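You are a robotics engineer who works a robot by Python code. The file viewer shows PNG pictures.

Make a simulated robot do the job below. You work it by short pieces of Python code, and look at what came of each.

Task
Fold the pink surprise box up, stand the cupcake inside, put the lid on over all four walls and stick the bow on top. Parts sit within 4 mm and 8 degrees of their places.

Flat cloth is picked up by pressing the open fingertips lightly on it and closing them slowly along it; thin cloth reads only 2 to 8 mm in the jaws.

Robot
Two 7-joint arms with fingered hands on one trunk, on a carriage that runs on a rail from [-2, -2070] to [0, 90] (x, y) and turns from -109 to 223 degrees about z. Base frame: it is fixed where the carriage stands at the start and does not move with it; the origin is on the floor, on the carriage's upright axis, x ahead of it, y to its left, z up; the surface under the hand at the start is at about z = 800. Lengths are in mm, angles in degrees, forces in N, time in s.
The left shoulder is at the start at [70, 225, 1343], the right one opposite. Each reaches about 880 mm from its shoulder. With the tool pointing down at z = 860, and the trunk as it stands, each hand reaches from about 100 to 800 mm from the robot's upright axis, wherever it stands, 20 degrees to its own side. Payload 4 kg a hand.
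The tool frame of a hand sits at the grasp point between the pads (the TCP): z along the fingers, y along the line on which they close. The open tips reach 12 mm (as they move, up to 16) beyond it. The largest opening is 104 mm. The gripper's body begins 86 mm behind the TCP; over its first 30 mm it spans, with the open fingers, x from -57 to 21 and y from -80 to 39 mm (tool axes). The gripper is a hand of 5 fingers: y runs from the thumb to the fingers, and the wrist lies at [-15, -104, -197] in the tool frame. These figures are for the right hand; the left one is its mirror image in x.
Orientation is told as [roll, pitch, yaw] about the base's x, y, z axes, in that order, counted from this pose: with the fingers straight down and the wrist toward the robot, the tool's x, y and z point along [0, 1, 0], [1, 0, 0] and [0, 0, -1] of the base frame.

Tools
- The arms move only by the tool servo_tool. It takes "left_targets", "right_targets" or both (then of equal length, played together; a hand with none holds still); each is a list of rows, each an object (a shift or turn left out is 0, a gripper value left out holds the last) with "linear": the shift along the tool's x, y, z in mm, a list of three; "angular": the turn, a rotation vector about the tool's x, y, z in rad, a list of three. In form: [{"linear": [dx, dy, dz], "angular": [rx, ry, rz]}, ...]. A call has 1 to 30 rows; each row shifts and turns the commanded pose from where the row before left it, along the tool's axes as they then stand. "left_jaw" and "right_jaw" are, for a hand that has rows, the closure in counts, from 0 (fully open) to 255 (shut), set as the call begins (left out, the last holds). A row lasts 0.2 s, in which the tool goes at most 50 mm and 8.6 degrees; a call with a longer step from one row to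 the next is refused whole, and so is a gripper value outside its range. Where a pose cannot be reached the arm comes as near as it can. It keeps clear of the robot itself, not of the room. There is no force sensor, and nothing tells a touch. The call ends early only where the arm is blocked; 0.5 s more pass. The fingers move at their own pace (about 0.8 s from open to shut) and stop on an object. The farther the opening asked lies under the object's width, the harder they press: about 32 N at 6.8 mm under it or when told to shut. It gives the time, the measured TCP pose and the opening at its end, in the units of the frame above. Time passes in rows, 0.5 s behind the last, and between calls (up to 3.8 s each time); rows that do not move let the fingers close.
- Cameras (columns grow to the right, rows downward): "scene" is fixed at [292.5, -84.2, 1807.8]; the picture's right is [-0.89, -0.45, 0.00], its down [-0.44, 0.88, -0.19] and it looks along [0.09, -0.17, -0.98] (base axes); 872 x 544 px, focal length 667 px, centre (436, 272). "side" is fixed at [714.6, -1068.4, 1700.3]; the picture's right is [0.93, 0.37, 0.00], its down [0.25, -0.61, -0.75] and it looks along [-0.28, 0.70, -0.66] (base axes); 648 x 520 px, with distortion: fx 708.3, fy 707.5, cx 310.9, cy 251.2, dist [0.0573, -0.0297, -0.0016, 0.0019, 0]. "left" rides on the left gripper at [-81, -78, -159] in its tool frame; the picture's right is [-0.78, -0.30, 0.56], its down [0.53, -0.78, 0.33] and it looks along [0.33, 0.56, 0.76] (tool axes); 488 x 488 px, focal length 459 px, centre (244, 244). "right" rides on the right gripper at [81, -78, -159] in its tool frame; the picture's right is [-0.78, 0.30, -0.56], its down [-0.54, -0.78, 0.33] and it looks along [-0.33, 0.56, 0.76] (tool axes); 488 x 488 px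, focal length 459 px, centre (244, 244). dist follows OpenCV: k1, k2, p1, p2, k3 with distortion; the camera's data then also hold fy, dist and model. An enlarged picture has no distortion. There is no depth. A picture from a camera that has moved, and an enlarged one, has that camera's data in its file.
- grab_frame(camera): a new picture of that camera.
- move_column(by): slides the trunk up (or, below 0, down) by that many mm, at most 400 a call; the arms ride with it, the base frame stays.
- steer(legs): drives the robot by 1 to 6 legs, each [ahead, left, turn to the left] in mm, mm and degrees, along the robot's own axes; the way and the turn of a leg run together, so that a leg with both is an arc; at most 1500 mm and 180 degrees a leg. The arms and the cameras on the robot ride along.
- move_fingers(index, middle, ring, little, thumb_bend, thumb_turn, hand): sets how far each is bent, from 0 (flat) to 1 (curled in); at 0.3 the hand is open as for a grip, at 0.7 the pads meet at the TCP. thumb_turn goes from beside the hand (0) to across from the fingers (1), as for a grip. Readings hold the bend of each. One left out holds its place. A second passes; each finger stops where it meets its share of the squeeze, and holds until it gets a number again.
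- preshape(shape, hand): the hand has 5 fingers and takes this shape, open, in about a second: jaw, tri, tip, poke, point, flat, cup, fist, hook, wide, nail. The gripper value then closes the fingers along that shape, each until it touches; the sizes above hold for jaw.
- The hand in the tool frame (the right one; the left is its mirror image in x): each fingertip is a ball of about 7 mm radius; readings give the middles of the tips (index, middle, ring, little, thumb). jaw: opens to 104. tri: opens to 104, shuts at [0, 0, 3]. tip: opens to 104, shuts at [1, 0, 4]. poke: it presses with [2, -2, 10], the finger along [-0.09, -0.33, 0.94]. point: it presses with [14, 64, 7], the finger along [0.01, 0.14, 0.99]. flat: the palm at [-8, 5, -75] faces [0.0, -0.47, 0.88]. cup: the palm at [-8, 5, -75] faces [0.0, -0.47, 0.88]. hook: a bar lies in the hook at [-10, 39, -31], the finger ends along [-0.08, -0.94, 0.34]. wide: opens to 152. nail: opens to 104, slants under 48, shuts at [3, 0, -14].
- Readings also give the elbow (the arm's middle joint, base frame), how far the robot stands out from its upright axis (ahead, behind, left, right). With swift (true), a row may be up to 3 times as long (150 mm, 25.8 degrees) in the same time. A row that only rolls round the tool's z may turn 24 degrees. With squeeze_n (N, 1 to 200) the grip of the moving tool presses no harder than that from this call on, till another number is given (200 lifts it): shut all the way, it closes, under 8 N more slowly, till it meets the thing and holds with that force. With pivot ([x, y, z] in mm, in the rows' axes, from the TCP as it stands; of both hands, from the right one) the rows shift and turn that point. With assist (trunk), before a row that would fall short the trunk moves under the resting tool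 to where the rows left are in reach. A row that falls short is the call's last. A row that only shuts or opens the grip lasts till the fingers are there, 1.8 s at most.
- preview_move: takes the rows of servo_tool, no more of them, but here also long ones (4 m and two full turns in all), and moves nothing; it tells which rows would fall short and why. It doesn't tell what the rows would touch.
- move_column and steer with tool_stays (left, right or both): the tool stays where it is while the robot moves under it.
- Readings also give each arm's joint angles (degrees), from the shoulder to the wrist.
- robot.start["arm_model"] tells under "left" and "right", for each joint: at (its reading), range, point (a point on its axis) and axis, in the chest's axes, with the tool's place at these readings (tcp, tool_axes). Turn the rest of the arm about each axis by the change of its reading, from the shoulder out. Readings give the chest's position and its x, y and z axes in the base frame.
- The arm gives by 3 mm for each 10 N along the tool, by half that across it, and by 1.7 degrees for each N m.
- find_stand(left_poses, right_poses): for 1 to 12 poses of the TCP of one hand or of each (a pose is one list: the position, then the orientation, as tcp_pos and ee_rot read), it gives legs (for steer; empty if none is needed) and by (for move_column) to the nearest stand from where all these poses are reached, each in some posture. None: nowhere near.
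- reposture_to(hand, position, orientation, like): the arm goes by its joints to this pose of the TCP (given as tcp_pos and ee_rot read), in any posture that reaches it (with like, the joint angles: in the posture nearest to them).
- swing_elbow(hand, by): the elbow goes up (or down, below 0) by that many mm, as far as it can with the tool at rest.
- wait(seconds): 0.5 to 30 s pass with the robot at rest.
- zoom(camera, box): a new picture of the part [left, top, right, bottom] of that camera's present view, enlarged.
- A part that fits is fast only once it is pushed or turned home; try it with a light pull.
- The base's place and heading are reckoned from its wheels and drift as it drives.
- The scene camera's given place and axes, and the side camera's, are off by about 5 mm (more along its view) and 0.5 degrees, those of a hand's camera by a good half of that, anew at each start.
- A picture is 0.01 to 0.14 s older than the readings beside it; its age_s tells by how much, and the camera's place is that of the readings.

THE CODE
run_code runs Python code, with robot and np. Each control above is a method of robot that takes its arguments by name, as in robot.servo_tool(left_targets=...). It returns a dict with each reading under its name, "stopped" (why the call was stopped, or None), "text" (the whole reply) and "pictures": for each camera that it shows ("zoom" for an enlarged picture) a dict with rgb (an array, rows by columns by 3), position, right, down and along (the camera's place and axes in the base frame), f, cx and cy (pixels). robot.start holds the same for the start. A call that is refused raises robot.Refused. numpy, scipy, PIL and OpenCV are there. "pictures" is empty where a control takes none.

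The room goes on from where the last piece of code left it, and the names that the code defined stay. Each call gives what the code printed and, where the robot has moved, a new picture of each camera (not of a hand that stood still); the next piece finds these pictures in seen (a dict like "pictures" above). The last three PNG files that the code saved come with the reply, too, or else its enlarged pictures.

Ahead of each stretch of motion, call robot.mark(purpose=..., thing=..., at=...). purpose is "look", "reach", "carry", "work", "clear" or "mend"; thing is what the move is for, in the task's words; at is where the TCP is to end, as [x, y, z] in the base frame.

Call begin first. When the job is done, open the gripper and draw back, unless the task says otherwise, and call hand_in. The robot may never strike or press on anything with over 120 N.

Request:
begin()

```text
The code runs in /workdir/runs/start0.
time_s: 0.0
left_tcp_pos: [624.7, -18.3, 1122.3]
left_ee_rot: [0.1, 0.1, 0.0]
left_finger_gap: 103.6
left_shape: jaw
left_bend: [0.3, 0.3, 0.3, 0.3, 0.3, 0.97]
left_fingertips: [[-6.1, 58.0, 2.8], [11.3, 59.0, 4.4], [27.4, 60.1, -0.3], [43.0, 57.6, -18.9], [0.1, -59.5, 1.9]]
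left_joint angles: [84.2, 15.0, -86.1, 87.2, 48.9, -81.0, 74.2]
left_elbow: [402.0, 294.6, 1311.8]
right_tcp_pos: [331.7, -385.7, 1083.6]
right_ee_rot: [0.0, 0.1, 0.0]
right_finger_gap: 103.3
right_shape: jaw
right_bend: [0.3, 0.3, 0.3, 0.3, 0.3, 0.97]
right_fingertips: [[5.7, 57.9, 3.3], [-10.4, 59.2, 3.5], [-28.3, 58.2, -0.1], [-42.8, 57.4, -19.3], [0.0, -59.3, 1.5]]
right_joint angles: [-27.5, 37.6, 41.6, 143.8, 52.7, -88.9, 10.4]
right_elbow: [-36.7, -446.7, 1103.1]
trunk travel left (down, up): [-838.0, 102.0]
robot x, y, heading: [-1.2, -2.5, -0.1]
stands out: [701.0, 228.0, 357.0, 2290.0]
chest position: [-1.0, -0.7, 1343.0]
chest axes: [[1.0, 0.0, 0.0], [0.0, 1.0, 0.0], [0.0, 0.0, 1.0]]
at 0 s; pictures: scene, right, left, side
```

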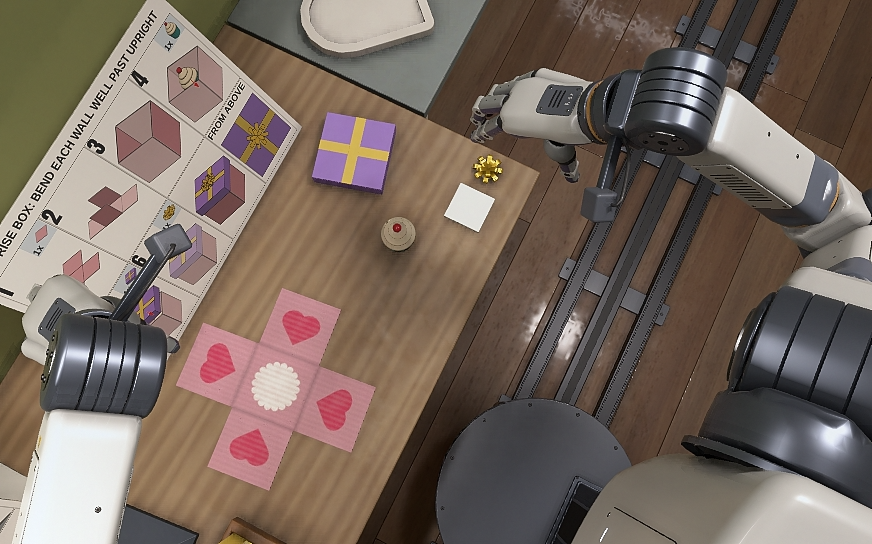

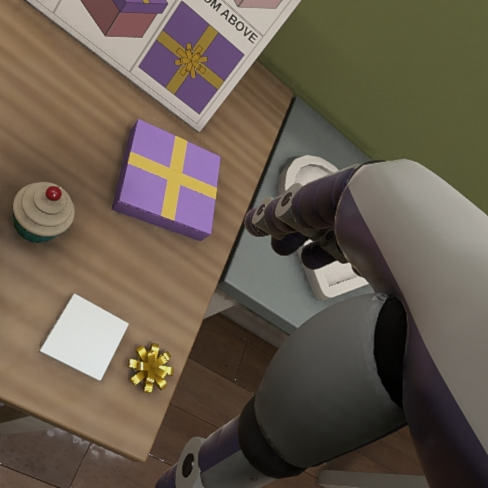

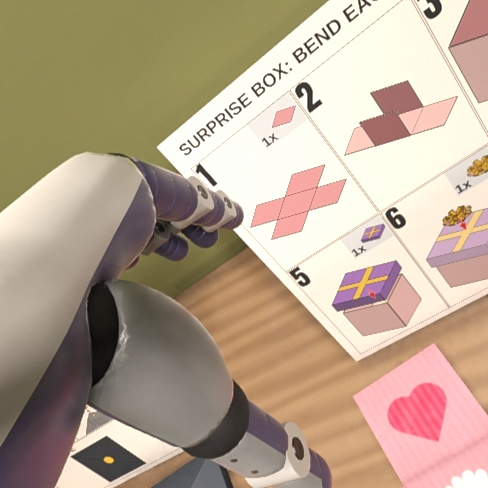

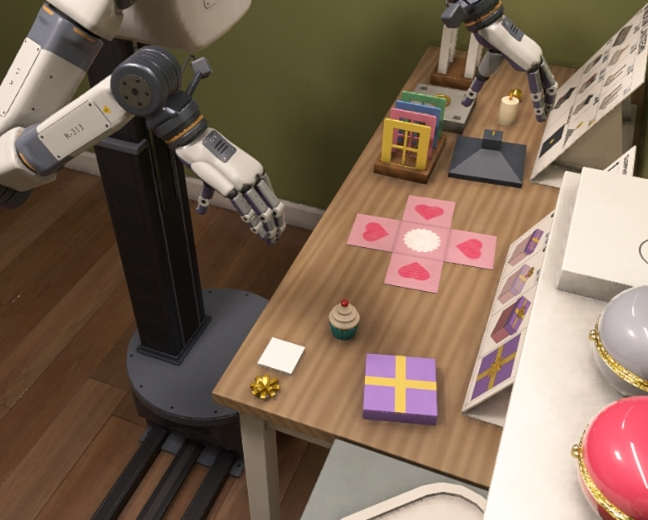

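```python
from PIL import Image
import os
print(robot.start.keys())
for k,v in robot.start['pictures'].items():
    print(k,{a:(b if a!='rgb' else b.shape) for a,b in v.items()})
print(robot.start['arm_model'])
z=robot.zoom(camera='scene',box=[0,0,310,350])
z=robot.zoom(camera='left',box=[150,0,488,370])
z=robot.zoom(camera='scene',box=[160,270,400,510])
```

```text
dict_keys(['stopped', 'text', 'time_s', 'left_tcp_pos', 'left_ee_rot', 'left_finger_gap', 'left_shape', 'left_bend', 'left_fingertips', 'left_joint angles', 'left_elbow', 'right_tcp_pos', 'right_ee_rot', 'right_finger_gap', 'right_shape', 'right_bend', 'right_fingertips', 'right_joint angles', 'right_elbow', 'trunk travel left (down, up)', 'robot x, y, heading', 'stands out', 'chest position', 'chest axes', 'pictures', 'arm_model'])
scene {'position': array([ 292.5,  -84.2, 1807.8]), 'right': array([-0.8937, -0.4487,  0.    ]), 'down': array([-0.4405,  0.8774, -0.1902]), 'along': array([ 0.0853, -0.17  , -0.9817]), 'f': 666.8, 'cx': 436.0, 'cy': 272.0, 'age_s': 0.047, 'rgb': (544, 872, 3)}
right {'position': array([ 253.1, -304.5, 1242. ]), 'right': array([ 0.2967, -0.7766,  0.5557]), 'down': array([-0.7764, -0.535 , -0.3331]), 'along': array([ 0.5559, -0.3327, -0.7617]), 'f': 458.6, 'cx': 244.0, 'cy': 244.0, 'age_s': 0.034, 'rgb': (488, 488, 3)}
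left {'position': array([ 545.6, -100.7, 1281.8]), 'right': array([-0.2945, -0.7758, -0.5581]), 'down': array([-0.7767,  0.5346, -0.3331]), 'along': array([ 0.5568,  0.3354, -0.76  ]), 'f': 458.6, 'cx': 244.0, 'cy': 244.0, 'age_s': 0.02, 'rgb': (488, 488, 3)}
side {'position': array([  714.6, -1068.4,  1700.3]), 'right': array([0.9283, 0.3717, 0.    ]), 'down': array([ 0.2458, -0.6138, -0.7502]), 'along': array([-0.2789,  0.6965, -0.6612]), 'f': 708.3, 'cx': 310.9, 'cy': 251.2, 'fy': 707.5, 'dist': array([ 0.0573, -0.0297, -0.0016,  0.0019,  0.    ]), 'model': 'radial', 'age_s': 0.043, 'rgb': (520, 648, 3)}
{'left': {'at': [84.19, 15.0, -86.09, 87.2, 48.88, -80.97, 74.15], 'range': [[-66.0, 170.0], [-23.0, 147.0], [-147.0, 147.0], [2.0, 144.0], [-164.0, 164.0], [-115.0, 115.0], [-172.0, 172.0]], 'point': [[70.0, 155.0, 0.0], [70.0, 225.0, 0.0], [168.0, 251.4, -10.0], [402.0, 293.7, -32.4], [452.7, 202.5, -30.6], [520.2, -4.1, -22.6], [553.3, -4.1, -66.5]], 'axis': [[0.0, -1.0, 0.0], [0.1011, 0.0, 0.9949], [-0.961, -0.2588, 0.0977], [-0.0834, -0.0659, -0.9943], [-0.3104, 0.9499, -0.0369], [-0.7682, -0.2735, -0.5788], [-0.6017, -0.0004, 0.7988]], 'slides': [False, False, False, False, False, False, False], 'tcp': [624.7, -19.1, -219.8], 'tool_axes': [[-0.0006, 1.0, 0.0001], [1.0, 0.0006, -0.0002], [-0.0002, 0.0001, -1.0]]}, 'right': {'at': [-27.48, 37.56, 41.59, 143.81, 52.75, -88.87, 10.45], 'range': [[-66.0, 170.0], [-23.0, 147.0], [-147.0, 147.0], [2.0, 144.0], [-164.0, 164.0], [-115.0, 115.0], [-172.0, 172.0]], 'point': [[70.0, -155.0, 0.0], [70.0, -225.0, 0.0], [32.7, -287.2, -71.7], [-37.4, -442.8, -238.8], [53.6, -439.9, -188.0], [227.1, -400.5, -62.7], [260.2, -400.4, -106.6]], 'axis': [[0.0, -1.0, 0.0], [-0.8872, 0.0, 0.4614], [-0.3658, -0.6096, -0.7033], [-0.3785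, -0.5929, 0.7108], [0.7972, 0.1813, 0.5758], [0.1452, -0.9834, 0.1086], [0.6016, 0.0006, -0.7988]], 'slides': [False, False, False, False, False, False, False], 'tcp': [331.5, -385.3, -259.9], 'tool_axes': [[-0.0004, 1.0, 0.0005], [1.0, 0.0004, -0.0003], [-0.0003, 0.0005, -1.0]]}}
at 0 s; pictures: 002_zoom.png, 003_zoom.png, 004_zoom.png
```

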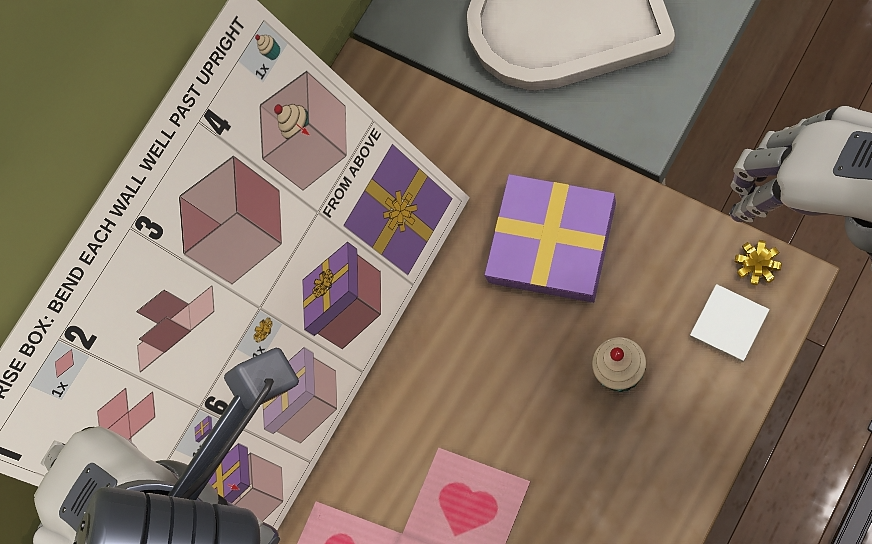

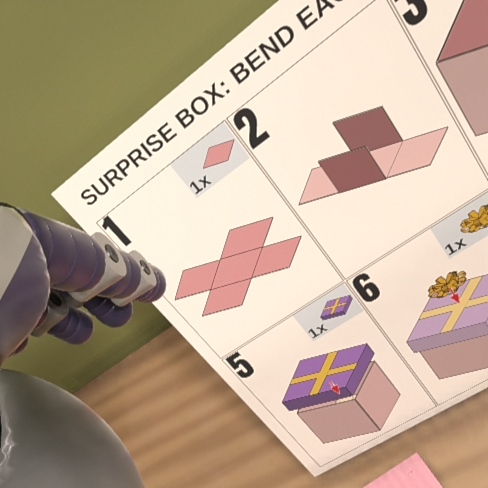

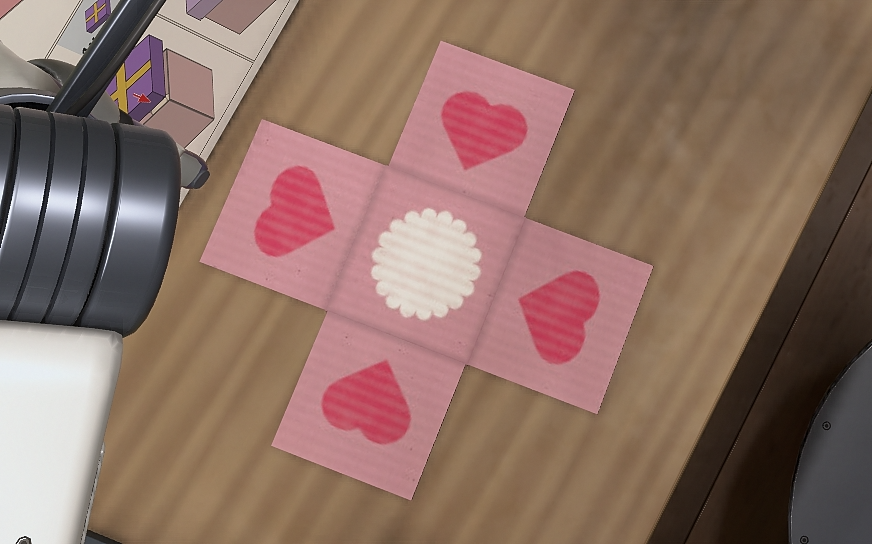

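```python
Z={}
def zm(cam,box,name=None):
    r=robot.zoom(camera=cam,box=box); p=r['pictures']['zoom']
    if name: Z[name]=p
    return p
Z['net_scene']=z['pictures']['zoom']
print({a:b for a,b in Z['net_scene'].items() if a!='rgb'})
zm('side',[335,180,510,310],'net_side')
zm('side',[230,280,450,440],'parts_side')
zm('scene',[295,100,525,260],'parts_scene')
```

```text
{'position': array([ 292.5,  -84.2, 1807.8]), 'right': array([-0.8937, -0.4487,  0.    ]), 'down': array([-0.4405,  0.8774, -0.1902]), 'along': array([ 0.0853, -0.17  , -0.9817]), 'f': 1511.4, 'cx': 789.6, 'cy': 4.5, 'age_s': 0.047}
at 0 s; pictures: 005_zoom.png, 006_zoom.png, 007_zoom.png
```

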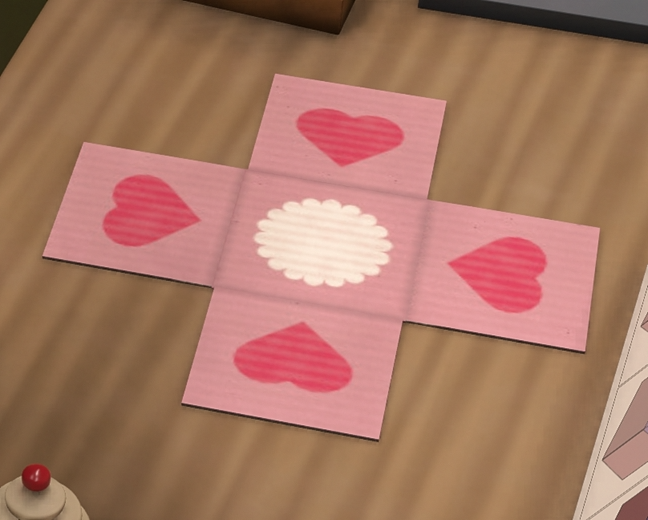

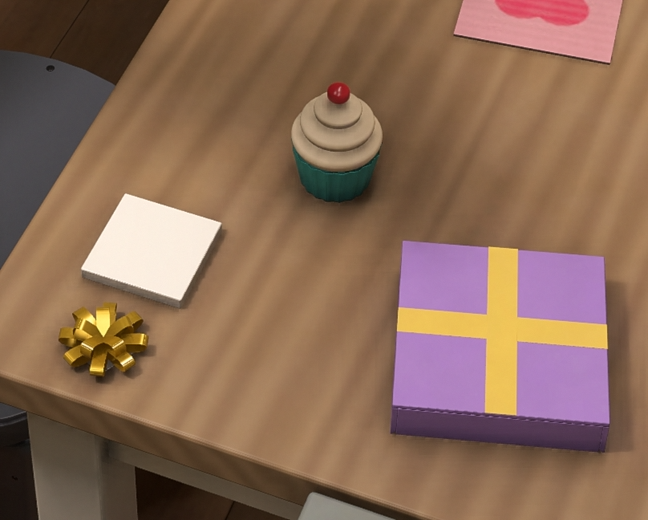

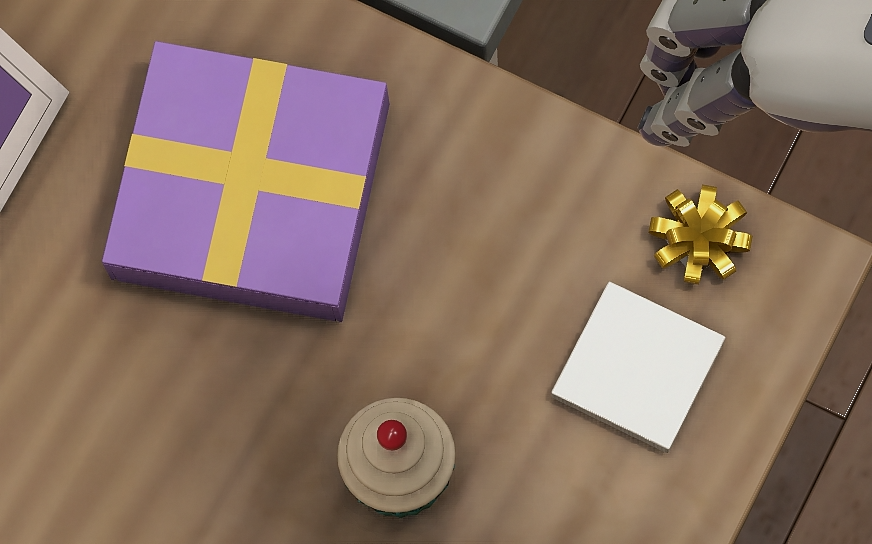

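```python
zm('right',[0,160,100,260],'cup_r')
zm('right',[30,280,190,420],'bow_r')
zm('right',[100,110,235,245],'lid_r')
```

```text
at 0 s; pictures: 008_zoom.png, 009_zoom.png, 010_zoom.png
```

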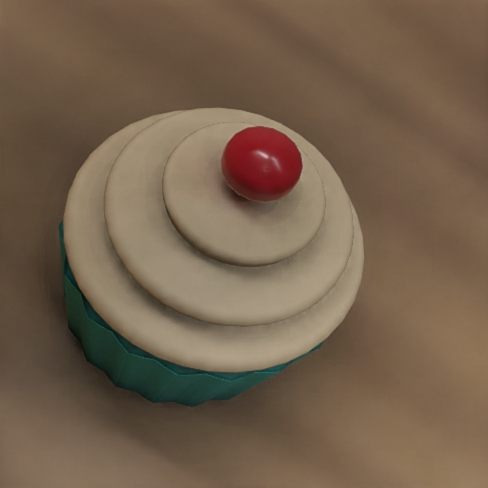

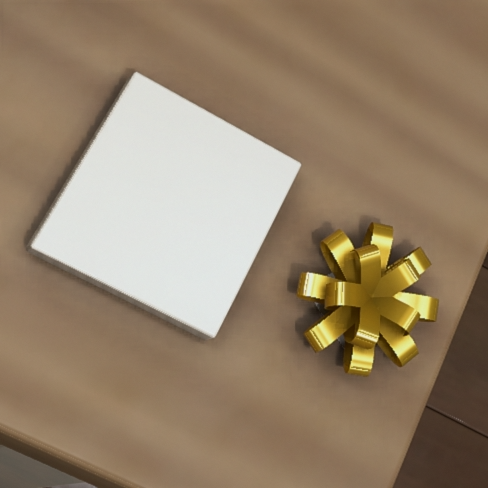

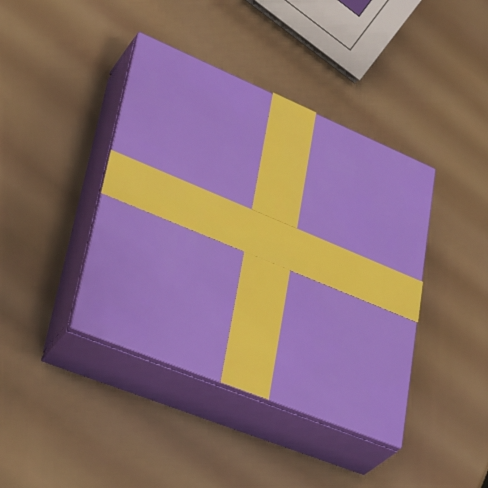

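```python
import cv2
from scipy.spatial.transform import Rotation as Rot
np.set_printoptions(precision=1,suppress=True,linewidth=160)
def ray(p,u,v):
    if 'dist' in p and p.get('dist') is not None:
        K=np.array([[p['f'],0,p['cx']],[0,p.get('fy',p['f']),p['cy']],[0,0,1]])
        xy=cv2.undistortPoints(np.array([[[u,v]]],float),K,np.array(p['dist']))[0,0]
    else: xy=((u-p['cx'])/p['f'],(v-p['cy'])/p['f'])
    d=xy[0]*np.array(p['right'])+xy[1]*np.array(p['down'])+np.array(p['along'])
    return np.array(p['position'],float),d/np.linalg.norm(d)
def onz(p,u,v,z):
    o,d=ray(p,u,v); return o+d*(z-o[2])/d[2]
def tri(*obs):
    A=np.zeros((3,3));b=np.zeros(3);L=[]
    for p,u,v in obs:
        o,d=ray(p,u,v);M=np.eye(3)-np.outer(d,d);A+=M;b+=M@o;L.append((o,M))
    x=np.linalg.solve(A,b)
    return x,[round(float(np.linalg.norm(M@(x-o))),1) for o,M in L]
def proj(p,X):
    X=np.array(X,float)-p['position']
    x,y,w=X@p['right'],X@p['down'],X@p['along']
    return np.stack([p['cx']+p['f']*x/w,p['cy']+p.get('fy',p['f'])*y/w],-1)
ns,nd=Z['net_scene'],Z['net_side']
# scene: top flap = -y side (toward cupcake)
pairs={'-y flap +x':((441,41),(379,438)),'-y flap -x':((574,89),(182,403)),
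'-x flap -y':((653,266),(43,256)),'-x flap +y':((597,413),(84,143)),
'+y flap -x':((412,499),(275,74)),'+y flap +x':((272,445),(446,100)),
'+x flap +y':((201,261),(600,228)),'+x flap -y':((262,120),(585,350)),
'in -x -y':((526,217),(213,287)),'in -x +y':((467,365),(247,169)),'in +x +y':((327,311),(429,200)),'in +x -y':((388,165),(403,320))}
for k,(a,b) in pairs.items():
    print(k,*tri((ns,*a),(nd,*b)),onz(ns,*a,801),onz(nd,*b,801))
ps,pd,lr=Z['parts_scene'],Z['parts_side'],Z['lid_r']
for a,b,c in [((156,42),(609,423),(435,170)),((386,83),(393,405),(402,448)),((339,305),(403,241),(70,329)),((103,263),(604,257),(139,32))]:
    print('lid',*tri((ps,*a),(pd,*b),(lr,*c)),*tri((ps,*a),(pd,*b)),*tri((ps,*a),(lr,*c)))
print('cherry',*tri((ps,392,434),(pd,338.5,93),(Z['cup_r'],262,163)))
print('bow',*tri((ps,701,233),(pd,104,340),(Z['bow_r'],371,297)))
for a,b,c in [((610,282),(180,301),(301,165)),((725,337),(82,268),(214,337)),((668,449),(126,194),(31,247)),((552,394),(221,223),(135,71))]:
    print('pad',*tri((ps,*a),(pd,*b),(Z['bow_r'],*c)))
```

```text
-y flap +x [ 584.3 -130.4  788.6] [1.7, 1.7] [ 579.1 -130.5  801. ] [ 587.6 -142.2  801. ]
-y flap -x [ 487.4 -142.1  788.2] [1.6, 1.6] [ 483.4 -142.   801. ] [ 492.  -154.3  801. ]
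-x flap -y [384.8 -60.9 786.7] [2.0, 2.0] [381.7 -62.  801. ] [391.7 -75.7 801. ]
-x flap +y [373.4  39.5 785.7] [1.8, 1.8] [370.6  37.  801. ] [380.6  21.9 801. ]
+y flap -x [454.9 140.8 785.8] [1.5, 1.5] [451.1 136.8 801. ] [460.5 121.6 801. ]
+y flap +x [552.5 151.9 786.8] [1.1, 1.1] [547.8 148.2 801. ] [555.9 133.8 801. ]
+x flap +y [654.8  71.  787.2] [1.4, 1.4] [648.5  68.4 801. ] [656.9  54.8 801. ]
+x flap -y [666.  -28.8 787.9] [1.3, 1.3] [660.  -29.9 801. ] [667.9 -42.7 801. ]
in -x -y [475.7 -51.5 786.8] [1.9, 1.9] [471.4 -52.6 801. ] [481.  -66.2 801. ]
in -x +y [464.3  50.9 785.8] [1.8, 1.8] [460.1  48.2 801. ] [470.   33.3 801. ]
in +x +y [563.9  61.9 785.7] [1.5, 1.5] [558.4  59.1 801. ] [567.7  44.  801. ]
in +x -y [574.7 -40.6 787.7] [1.3, 1.3] [569.8 -41.6 801. ] [577.8 -54.7 801. ]
lid [ 651.8 -412.6  817.2] [4.6, 1.9, 3.8] [ 651.6 -410.1  812.8] [2.0, 2.0] [ 646.1 -410.5  824.9] [3.6, 3.6]
lid [ 546.4 -442.8  816.7] [4.5, 2.2, 3.8] [ 545.9 -440.2  812.6] [2.1, 2.1] [ 541.  -439.8  826.2] [3.5, 3.5]
lid [ 516.5 -336.5  815.1] [4.0, 2.2, 3.0] [ 515.8 -334.4  812.2] [2.3, 2.3] [ 512.9 -335.8  821.4] [3.1, 3.1]
lid [ 622.6 -306.3  816. ] [4.5, 1.4, 3.6] [ 621.9 -303.9  811.8] [1.9, 1.9] [ 618.  -305.5  822.8] [3.6, 3.6]
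cherry [ 458.9 -283.4  859.1] [3.3, 1.6, 2.4]
bow [ 384.9 -448.2  798.5] [3.9, 3.3, 3.6]
pad [ 412.4 -407.9  797.4] [3.9, 2.9, 3.5]
pad [ 352.6 -407.5  797.8] [3.5, 3.5, 3.5]
pad [ 352.7 -347.5  796. ] [3.2, 3.2, 3.1]
pad [ 412.6 -347.2  796.7] [3.8, 2.2, 3.1]
at 0 s; pictures: none, as the robot has not moved
```

```python
zm('scene',[100,10,305,180])
zm('scene',[60,130,260,330])
zm('left',[300,150,488,340])
```

```text
at 0 s; pictures: 011_zoom.png, 012_zoom.png, 013_zoom.png
```

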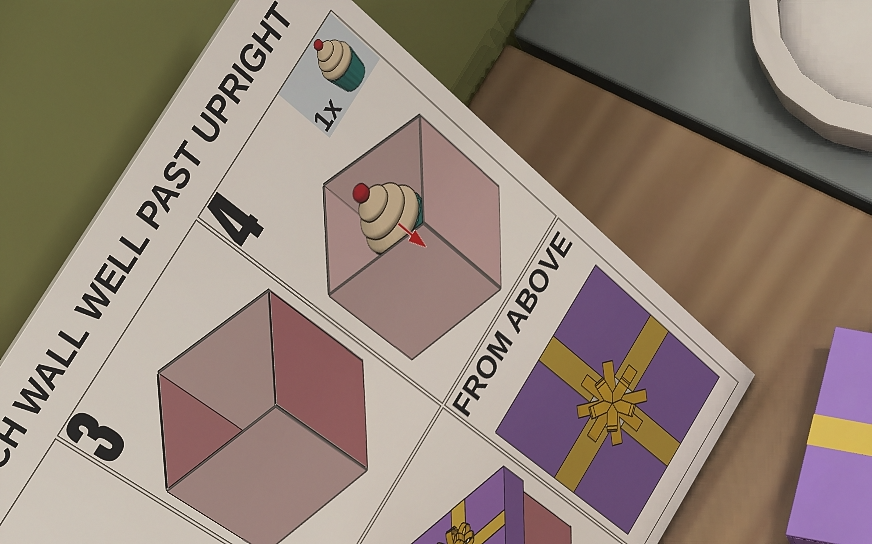

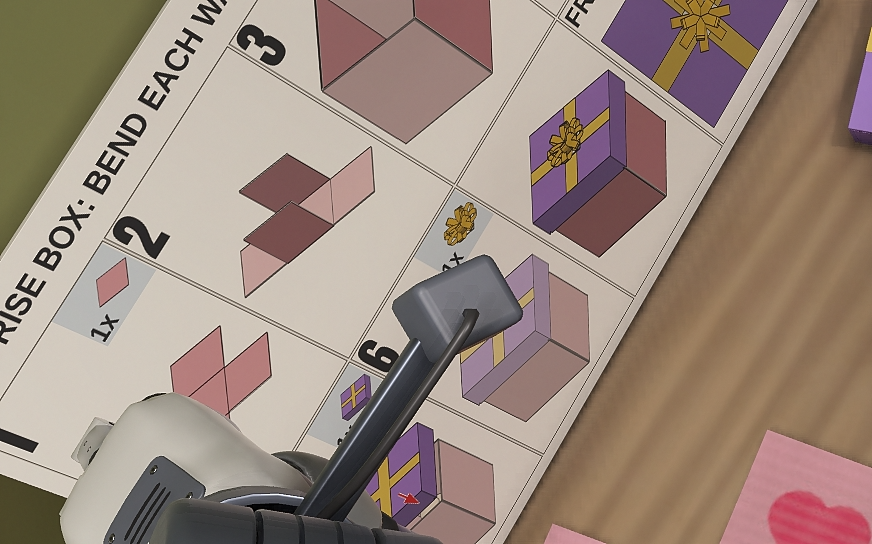

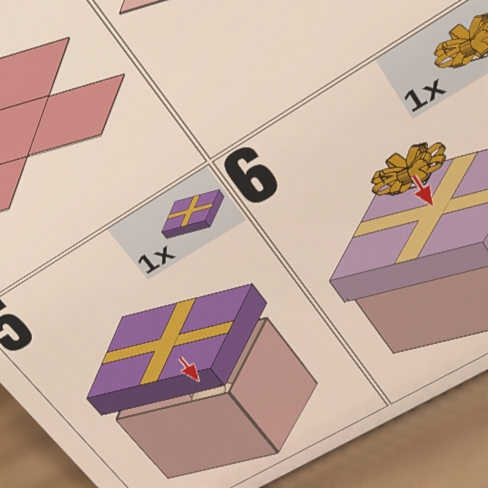

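```python
zm('side',[375,260,483,300],'e1')
zm('side',[235,325,343,411],'e2')
zm('left',[340,330,488,488],'e3')
```

```text
at 0 s; pictures: 014_zoom.png, 015_zoom.png, 016_zoom.png
```

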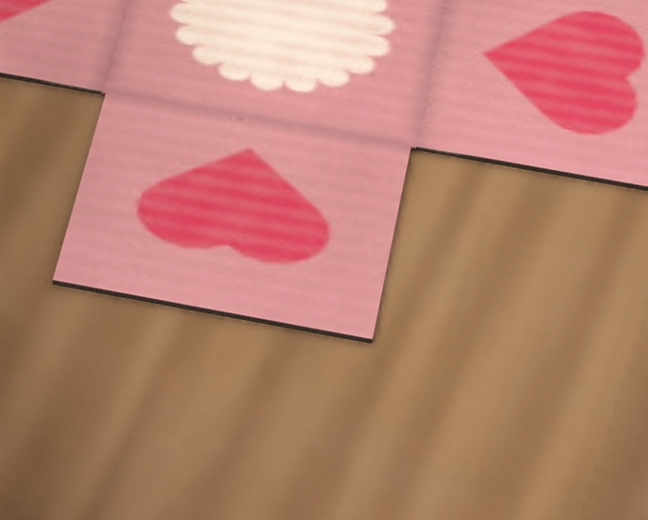

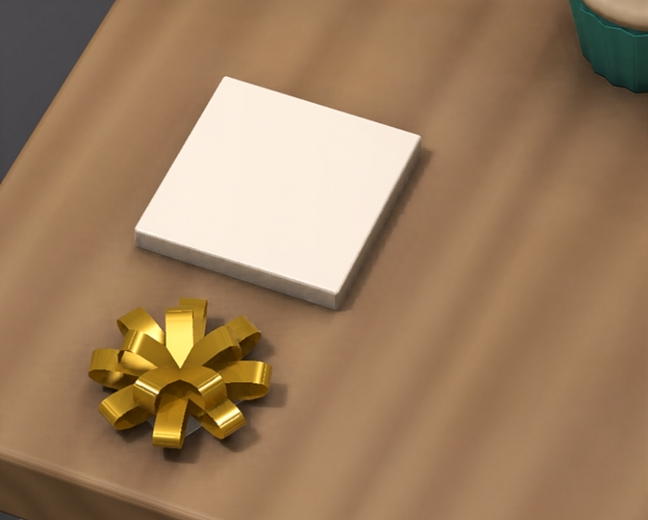

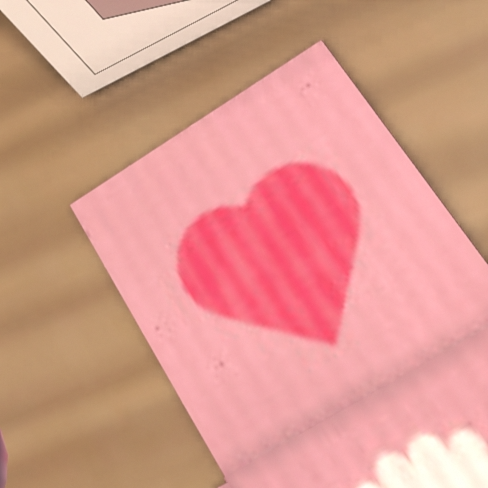

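```python
zm('side',[180,150,300,250],'h1')
zm('side',[440,20,580,130],'h2')
zm('left',[110,150,260,300],'h3')
```

```text
at 0 s; pictures: 017_zoom.png, 018_zoom.png, 019_zoom.png
```

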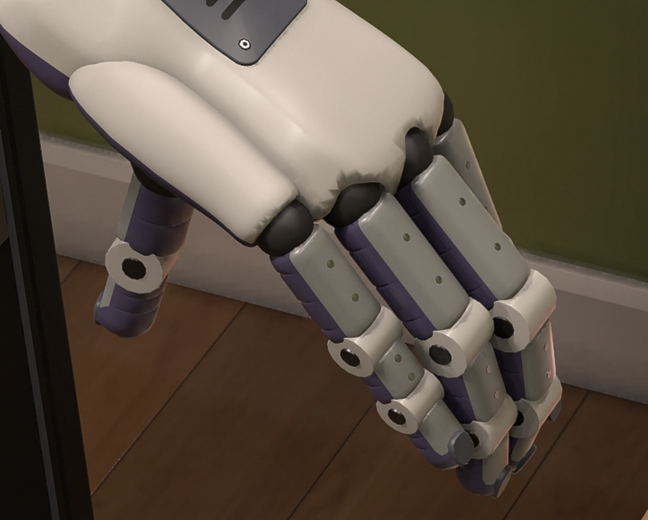

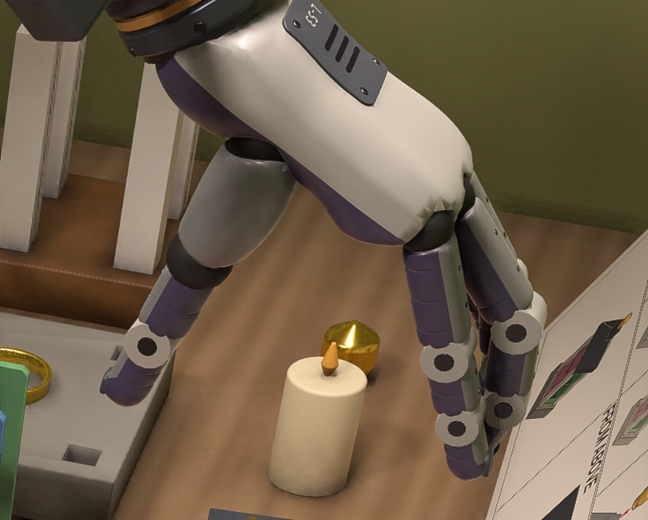

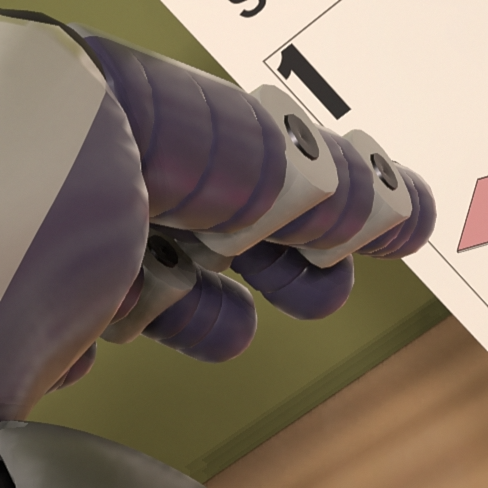

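```python
from scipy.ndimage import map_coordinates, gaussian_filter
from scipy.optimize import least_squares
def edge_line(img,a,b,w=5,chan=None,t0=0.1,t1=0.9,n=40,sign=0):
    im=img.astype(float)
    if chan is not None: im=(im@np.array(chan,float))[...,None]
    a=np.array(a,float);b=np.array(b,float);d=(b-a)/np.linalg.norm(b-a);nn=np.array([-d[1],d[0]])
    s=np.arange(-w,w+.01,.25);P=[]
    for t in np.linspace(t0,t1,n):
        c=a+(b-a)*t
        pr=0
        for o in (-1.5,0,1.5):
            q=c+d*o+s[:,None]*nn
            pr=pr+np.stack([map_coordinates(im[...,k],[q[:,1],q[:,0]],order=1,mode='nearest') for k in range(im.shape[2])],-1)
        g=np.gradient(gaussian_filter(pr,(2,0)),axis=0)
        g=np.linalg.norm(g,axis=1) if sign==0 else np.maximum(sign*g[:,0],0)
        i=np.argmax(g);m=(np.abs(np.arange(len(s))-i)<=5)*np.maximum(g-0.5*g[i],0)
        if m.sum()>0:P.append(c+nn*(m@s)/m.sum())
    P=np.array(P)
    vx,vy,x0,y0=cv2.fitLine(P.astype(np.float32),cv2.DIST_HUBER,0.5,0.01,0.01).ravel()
    return np.array([-vy,vx,vy*x0-vx*y0],float)
def poly_refine(p,pts,closed=True,**k):
    n=len(pts);L=[edge_line(p['rgb'],pts[i],pts[(i+1)%n],**k) for i in range(n)]
    out=[]
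    for i in range(n):
        c=np.cross(L[i-1],L[i]);out.append(c[:2]/c[2]+0.5)   # +0.5: pixel centres
    return np.array(out)
order=['-y flap +x','-y flap -x','in -x -y','-x flap -y','-x flap +y','in -x +y','+y flap -x','+y flap +x','in +x +y','+x flap +y','+x flap -y','in +x -y']
n1=zm('scene',[150,280,400,500],'n1')
net_s=poly_refine(ns,[pairs[k][0] for k in order],w=4,chan=[0.5,0,1])
net_d=poly_refine(nd,[pairs[k][1] for k in order],w=4,chan=[0.5,0,1])
lid_s=poly_refine(ps,[(156,42),(386,83),(339,305),(103,263)],w=4,chan=[0,0,1])
lid_d=poly_refine(pd,[(609,423),(393,405),(403,241),(604,257)],w=4,chan=[0,0,1])
lid_r=poly_refine(lr,[(435,170),(402,448),(70,329),(139,32)],w=4,chan=[0,0,1])
pad_s=poly_refine(ps,[(610,282),(725,337),(668,449),(552,394)],w=4,chan=[0,0,1])
pad_d=poly_refine(pd,[(180,301),(82,268),(126,194),(221,223)],w=4,chan=[0,0,1])
pad_r=poly_refine(Z['bow_r'],[(301,165),(214,337),(31,247),(135,71)],w=4,chan=[0,0,1])
e3=Z['e3']
L1=edge_line(e3['rgb'],(71,205),(322,41),w=4,chan=[0,0,1]);L2=edge_line(e3['rgb'],(71,205),(226,484),w=4,chan=[0,0,1]);L3=edge_line(e3['rgb'],(322,41),(487,264),w=4,chan=[0,0,1])
isect=lambda A,B:(lambda c:c[:2]/c[2]+.5)(np.cross(A,B))
l_a,l_b=isect(L1,L2),isect(L1,L3)
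print(net_s,net_d,lid_s,lid_d,lid_r,l_a,l_b)
def adj(p,c):
    q=dict(p);B=np.stack([p['right'],p['down'],p['along']],1)
    U,_,Vt=np.linalg.svd(B);B=U@Vt
    q['position']=p['position']+B@c[:3];B2=B@Rot.from_rotvec(np.radians(c[3:6])).as_matrix()
    q['right'],q['down'],q['along']=B2.T;return q
OBS=[]  # cam, pic, point name, uv
for i,k in enumerate(order): OBS+= [('scene',ns,'net%d'%i,net_s[i]),('side',nd,'net%d'%i,net_d[i])]
OBS+=[('left',e3,'net9',l_a),('left',e3,'net10',l_b)]
for i in range(4):
    OBS+=[('scene',ps,'lid%d'%i,lid_s[i]),('side',pd,'lid%d'%i,lid_d[i]),('right',lr,'lid%d'%i,lid_r[i])]
    OBS+=[('scene',ps,'pad%d'%i,pad_s[i]),('side',pd,'pad%d'%i,pad_d[i]),('right',Z['bow_r'],'pad%d'%i,pad_r[i])]
OBS+=[('scene',ps,'cherry',(392,434.5)),('side',pd,'cherry',(338.8,93.5)),('right',Z['cup_r'],'cherry',(262.3,163.5))]
CAMS=['scene','side','left','right']
SIG={'scene':[4,4,8,.4,.4,.4],'side':[4,4,8,.4,.4,.4],'left':[2.5,2.5,3.5,.25,.25,.25],'right':[2.5,2.5,3.5,.25,.25,.25]}
def bundle(OBS,known={},zfix={},flat=('net','lid','pad')):
    names=sorted({o[2] for o in OBS})
    X0=[known[n][0] if n in known else tri(*[(o[1],*o[3]) for o in OBS if o[2]==n])[0] for n in names]
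    def res(x):
        C={c:x[6*i:6*i+6] for i,c in enumerate(CAMS)};X=dict(zip(names,x[24:].reshape(-1,3)));r=[]
        for c,p,n,uv in OBS:
            q=adj(p,C[c]);dist=np.linalg.norm(X[n]-q['position'])
            r+=list((proj(q,X[n])-uv)*dist/p['f']/0.3)
        for c in CAMS:r+=list(C[c]/SIG[c])
        for g in flat:
            zs=np.array([X[n][2] for n in names if n.startswith(g)]);r+=list((zs-zs.mean())/0.15)
        for n,(P,s) in known.items(): r+=list((X[n]-P)/s)
        for n,(zz,s) in zfix.items(): r.append((X[n][2]-zz)/s)
        return np.array(r)
    s=least_squares(res,np.r_[np.zeros(24),np.ravel(X0)])
    cov=np.linalg.inv(s.jac.T@s.jac);sd=np.sqrt(np.diag(cov))
    return {c:s.x[6*i:6*i+6] for i,c in enumerate(CAMS)},dict(zip(names,s.x[24:].reshape(-1,3))),dict(zip(names,sd[24:].reshape(-1,3))),s
CAL,PT,SD,s=bundle(OBS)
print(s.cost,len(s.fun))
for c in CAL:print(c,np.round(CAL[c],2).tolist())
for n in PT:print(n,PT[n],SD[n])
N=np.array([PT['net%d'%i] for i in range(12)])
print([round(np.linalg.norm(N[i]-N[(i+1)%12]),1) for i in range(12)])
Ld=np.array([PT['lid%d'%i] for i in range(4)]);print([round(np.linalg.norm(Ld[i]-Ld[(i+1)%4]),1) for i in range(4)])
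```

```text
[[440.8  40.6]
 [574.6  89.8]
 [523.9 217.2]
 [653.4 266. ]
 [597.1 414.3]
 [465.5 363.7]
 [410.9 500.5]
 [271.  445.7]
 [327.7 310.9]
 [199.4 261.7]
 [261.9 118.9]
 [388.2 166.4]] [[378.7 439.6]
 [181.4 402.9]
 [214.5 286.5]
 [ 42.2 256. ]
 [ 83.7 141.8]
 [247.9 169.3]
 [275.1  73.6]
 [446.8 100.8]
 [427.  199.1]
 [600.1 227.9]
 [585.1 351.7]
 [402.8 319.6]] [[155.1  41.1]
 [386.4  82.9]
 [337.8 305.4]
 [102.1 261.8]] [[609.7 423.9]
 [392.3 405.2]
 [402.7 240.6]
 [604.1 256.8]] [[435.5 169. ]
 [401.4 449. ]
 [ 70.  327.9]
 [138.6  31.6]] [ 69.7 205.1] [321.3  40. ]
3.677089138141906 150
scene [0.06, -1.35, 2.8, 0.41, -0.04, 0.07]
side [-3.06, -1.8, -4.09, 0.12, -0.01, 0.11]
left [-1.3, 1.7, -0.01, -0.16, -0.11, 0.04]
right [0.98, -0.6, 3.94, 0.06, 0.02, 0.01]
cherry [ 458.4 -287.3  867.5] [2.  1.9 3.3]
lid0 [ 650.9 -415.5  823.7] [2.5 2.2 3.6]
lid1 [ 545.4 -445.2  823.7] [2.2 2.2 3.6]
lid2 [ 515.7 -339.7  823.7] [2.1 2.  3.6]
lid3 [ 621.2 -310.   823.7] [2.4 2.1 3.6]
net0 [ 583.9 -138.6  800.5] [2.3 2.2 3.7]
net1 [ 487.2 -149.5  800.5] [2.1 2.2 3.7]
net10 [664.9 -38.7 800.5] [2.7 2.5 3.7]
net11 [573.8 -48.9 800.5] [2.4 2.5 3.7]
net2 [477.1 -59.8 800.5] [2.1 2.4 3.7]
net3 [386.1 -70.  800.5] [2.1 2.4 3.7]
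net4 [374.9  29.6 800.5] [2.2 2.8 3.7]
net5 [465.9  39.8 800.5] [2.2 2.8 3.7]
net6 [455.9 129.4 800.5] [2.3 3.2 3.7]
net7 [552.6 140.3 800.5] [2.5 3.3 3.7]
net8 [562.6  50.7 800.5] [2.4 2.9 3.7]
net9 [653.7  60.9 800.5] [2.7 3.  3.7]
pad0 [ 413.2 -410.5  806.6] [2.  2.1 3.6]
pad1 [ 353.2 -410.5  806.6] [2.  2.2 3.6]
pad2 [ 353.3 -350.7  806.6] [2.  2.  3.6]
pad3 [ 413.1 -350.6  806.6] [1.9 2.  3.6]
[np.float64(97.3), np.float64(90.2), np.float64(91.6), np.float64(100.2), np.float64(91.6), np.float64(90.3), np.float64(97.4), np.float64(90.2), np.float64(91.7), np.float64(100.3), np.float64(91.7), np.float64(90.3)]
[np.float64(109.6), np.float64(109.6), np.float64(109.6), np.float64(109.6)]
at 0 s; pictures: 020_zoom.png
```

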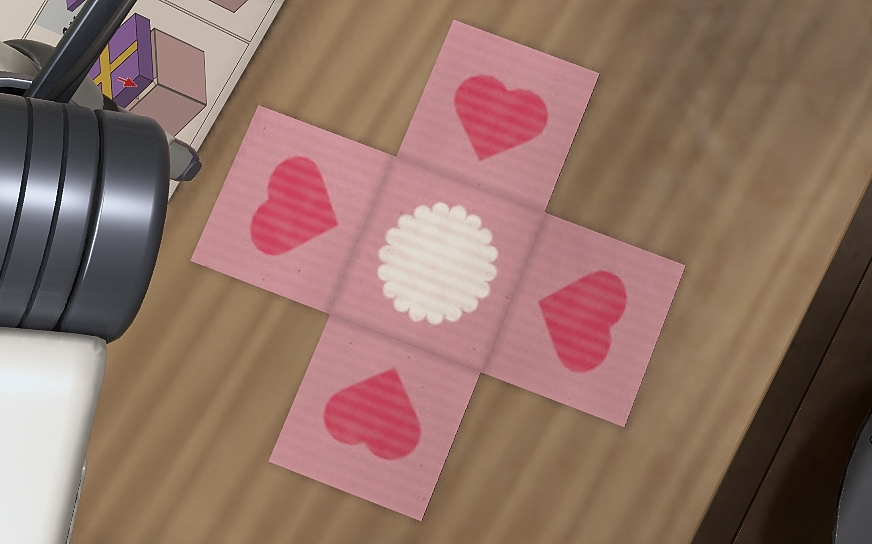

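```python
S0={k:v for k,v in robot.start['pictures'].items()}
A={k:adj(S0[k],CAL[k]) for k in S0}
print('sheet -y bottom',*tri((A['scene'],301,127),(A['side'],462,412),(A['right'],199,131)))
print('sheet +y bottom',*tri((A['left'],357,361),(A['side'],555,210)), onz(A['left'],357,361,803))
print('sheet +y top',*tri((A['left'],157,148),(A['scene'],-35,305)))
for uv in [(374,171),(427,184),(448,177),(523,187),(214,396),(430,45),(531,181)]:
    print(uv,onz(A['side'],*uv,800))
print('table corner',onz(A['scene'],539,173,799),onz(A['scene'],360,543,799))
# sheet plane from scene: points on the sheet's -y edge
print(*tri((A['scene'],240,72),(A['right'],265,44)))
for u,v in [(157,148),(250,250),(357,361)]:
    o,d=ray(A['left'],u,v);print(o,d)
zm('side',[360,20,648,250])
C0=N.mean(0);ud=(N[9]+N[10]-N[3]-N[4]);ud[2]=0;ud/=np.linalg.norm(ud);print(C0,np.degrees(np.arctan2(ud[1],ud[0])))
```

```text
sheet -y bottom [ 682.9 -380.2  804.7] [0.5, 0.3, 0.4]
sheet +y bottom [702.   26.5 895.2] [44.7, 44.7] [683.3  39.6 803. ]
sheet +y top [ 822.2   44.7 1066.1] [9.0, 9.0]
(374, 171) [359.3 187.3 800. ]
(427, 184) [480.8 182.4 800. ]
(448, 177) [516.6 224.4 800. ]
(523, 187) [673.8 246.  800. ]
(214, 396) [ 315.7 -490.9  800. ]
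(430, 45) [313.9 842.3 800. ]
(531, 181) [686.1 274.3 800. ]
table corner [ 310.2 -482.9  799. ] [305.3 133.7 799. ]
[ 761.8 -382.4  912. ] [1.5, 1.5]
[ 544.7  -98.8 1282. ] [ 0.7  0.4 -0.6]
[ 544.7  -98.8 1282. ] [ 0.5  0.3 -0.8]
[ 544.7  -98.8 1282. ] [ 0.3  0.3 -0.9]
[519.9  -4.6 800.5] 6.405442243177389
at 0 s; pictures: 021_zoom.png
```

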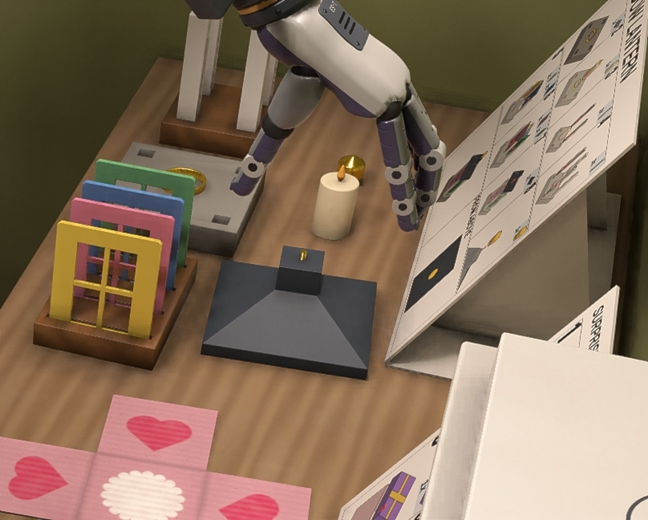

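```python
R0=np.array([[0,1,0],[1,0,0],[0,0,-1.]]).T
def RM(rpy): return Rot.from_euler('xyz',rpy,degrees=True).as_matrix()@R0
def RPY(R): return Rot.from_matrix(R@R0.T).as_euler('xyz',degrees=True)
ST=dict(robot.start)
CMD={h:(np.array(ST[h+'_tcp_pos'],float),RM(ST[h+'_ee_rot'])) for h in('left','right')}
def upd(r):
    global ST
    ST.update({k:v for k,v in r.items() if k!='pictures'});return r
def meas(h): return np.array(ST[h+'_tcp_pos'],float),RM(ST[h+'_ee_rot'])
def sync(h): CMD[h]=meas(h)
def tips(h):
    p,R=meas(h);return p+np.array(ST[h+'_fingertips'])@R.T
def show(*hs):
    for h in hs:
        p,R=meas(h);print(h,'t',ST['time_s'],'pos',p,'rot',ST[h+'_ee_rot'],'err',p-CMD[h][0],'gap',ST[h+'_finger_gap'],'stop',ST['stopped'])
def seg(a,b,n=None,step=45,ang=8.0,ease=False):
    (p0,Ra),(p1,Rb)=a,b;rv=Rot.from_matrix(Ra.T@Rb).as_rotvec()
    k=1.5 if ease else 1
    if n is None:n=max(1,int(np.ceil(k*max(np.linalg.norm(p1-p0)/step,np.degrees(np.linalg.norm(rv))/ang))))
    T=np.arange(1,n+1)/n
    if ease:T=T*T*(3-2*T)
    return [(p0+(p1-p0)*t,Ra@Rot.from_rotvec(rv*t).as_matrix()) for t in T]
def path(h,*wps,start=None):
    cur=start or CMD[h];out=[]
    for w in wps:
        kw=w[2] if len(w)>2 else {}
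        b=(np.array(w[0],float),cur[1] if w[1] is None else w[1]);out+=seg(cur,b,**kw);cur=b
    return out
def rows(h,poses):
    p,R=CMD[h];out=[]
    for q,Q in poses:
        out.append({'linear':[float(x) for x in R.T@(q-p)],'angular':[float(x) for x in Rot.from_matrix(R.T@Q).as_rotvec()]});p,R=q,Q
    return out
def go(left=None,right=None,**kw):
    P={h:list(v) for h,v in(('left',left),('right',right)) if v}
    n=max(len(v) for v in P.values())
    for h in P:P[h]+=[P[h][-1]]*(n-len(P[h]))
    assert n<=30,n
    r=upd(robot.servo_tool(**{h+'_targets':rows(h,P[h]) for h in P},**kw))
    for h in P:CMD[h]=P[h][-1]
    if r['stopped']:print('STOPPED',r['stopped'],r['text'][:600])
    show(*P);return r
def pv(h,poses):
    r=robot.preview_move(**{h+'_targets':rows(h,poses)});print(r['text']);return r
YAW=6.4
BOX={'c':np.array([519.9,-4.6,799.0]),'yaw':YAW}
def B(u,v,z):
    a=np.radians(BOX['yaw']);return BOX['c']+np.array([u*np.cos(a)-v*np.sin(a),u*np.sin(a)+v*np.cos(a),z])
def toB(X):
    a=np.radians(BOX['yaw']);d=np.array(X)-BOX['c'];return np.stack([d[...,0]*np.cos(a)+d[...,1]*np.sin(a),-d[...,0]*np.sin(a)+d[...,1]*np.cos(a),d[...,2]],-1)
for uv in[(385,119),(431,127)]:
    o,d=ray(A['side'],*uv);print('frame top',o+d*(205-o[1])/d[1])
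robot.mark(purpose='reach',thing='pink surprise box',at=B(0,100,12).tolist())
r=upd(robot.preshape(shape='poke',hand='left'));print(r['text'])
r=upd(robot.preshape(shape='nail',hand='right'));print(r['text'])
pv('left',path('left',(B(0,100,60),RM([0,0,YAW-90])),(B(0,100,10),None)))
pv('right',path('right',(B(-130,-10,60),RM([0,0,YAW])),(B(-130,-10,0),None),(B(130,-10,0),None)))
```

```text
frame top [370.2 205.  924. ]
frame top [469.1 205.  926.4]
time_s: 1.6
left_tcp_pos: [624.5, -18.3, 1122.4]
left_ee_rot: [0.1, 0.1, 0.0]
left_finger_gap: 0.0
left_shape: poke
left_bend: [0.68, 0.92, 0.92, 0.92, 1.0, 0.91]
left_fingertips: [[-1.9, 4.4, 4.5], [9.1, -3.0, -45.5], [25.2, -6.6, -50.7], [38.2, -9.6, -55.2], [-15.2, 0.9, -37.4]]
left_joint angles: [84.2, 15.0, -86.1, 87.2, 48.9, -81.0, 74.2]
left_elbow: [402.0, 294.6, 1311.8]
right_tcp_pos: [331.6, -385.7, 1083.7]
right_ee_rot: [0.0, 0.1, 0.0]
right_finger_gap: 103.3
right_shape: jaw
right_bend: [0.3, 0.3, 0.3, 0.3, 0.3, 0.97]
right_fingertips: [[5.7, 57.9, 3.3], [-10.4, 59.2, 3.5], [-28.3, 58.2, -0.1], [-42.8, 57.4, -19.3], [0.0, -59.3, 1.5]]
right_joint angles: [-27.5, 37.6, 41.6, 143.8, 52.8, -88.9, 10.4]
right_elbow: [-36.7, -446.7, 1103.1]
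trunk travel left (down, up): [-838.0, 102.0]
robot x, y, heading: [-1.2, -2.5, -0.1]
stands out: [668.0, 228.0, 357.0, 2290.0]
chest position: [-1.1, -0.7, 1343.0]
chest axes: [[1.0, 0.0, 0.0001], [0.0, 1.0, 0.0], [-0.0001, 0.0, 1.0]]
time_s: 2.5
left_tcp_pos: [624.7, -18.3, 1122.4]
left_ee_rot: [0.1, 0.1, 0.0]
left_finger_gap: 0.0
left_shape: poke
left_bend: [0.71, 0.93, 0.95, 0.96, 1.0, 1.0]
left_fingertips: [[-3.9, -0.1, 2.8], [9.5, -4.2, -46.9], [24.8, -7.4, -54.7], [36.3, -8.5, -61.5], [-6.0, -3.0, -40.8]]
left_joint angles: [84.2, 15.0, -86.1, 87.2, 48.9, -81.0, 74.2]
left_elbow: [402.0, 294.6, 1311.8]
right_tcp_pos: [331.6, -385.7, 1083.7]
right_ee_rot: [0.0, 0.1, 0.0]
right_finger_gap: 103.5
right_shape: nail
right_bend: [0.31, 0.9, 0.92, 0.92, 0.3, 0.97]
right_fingertips: [[-0.1, 57.3, 2.9], [-9.3, -4.0, -41.8], [-26.0, -7.9, -49.9], [-36.6, -8.5, -56.4], [0.0, -59.3, 1.5]]
right_joint angles: [-27.5, 37.6, 41.6, 143.8, 52.7, -88.9, 10.5]
right_elbow: [-36.7, -446.7, 1103.1]
trunk travel left (down, up): [-838.0, 102.0]
robot x, y, heading: [-1.2, -2.5, -0.1]
stands out: [667.0, 228.0, 357.0, 2290.0]
chest position: [-1.0, -0.7, 1343.0]
chest axes: [[1.0, 0.0, 0.0], [0.0, 1.0, 0.0], [0.0, 0.0, 1.0]]
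every row is in reach
left fingertips at the last pose, as now bent (base frame): [[506.0, 93.0, 806.0], [518.0, 99.0, 856.0], [533.0, 103.0, 864.0], [545.0, 106.0, 871.0], [503.0, 96.0, 850.0]]
right hand would fall short: row 1, 2, 3, 4, 5 (row 1: joint 4 at its end (1 is at the shoulder); short by 38.0 mm and 1.0 degrees; another posture of the arm reaches the last pose; with assist the robot looks for a place from which the rows are in reach)
right fingertips at the last pose, as now bent (base frame): [[708.0, 7.0, 796.0], [647.0, -9.0, 841.0], [645.0, -25.0, 849.0], [645.0, -37.0, 855.0], [591.0, -6.0, 796.0]]
at 2 s; pictures: scene, left, side
```

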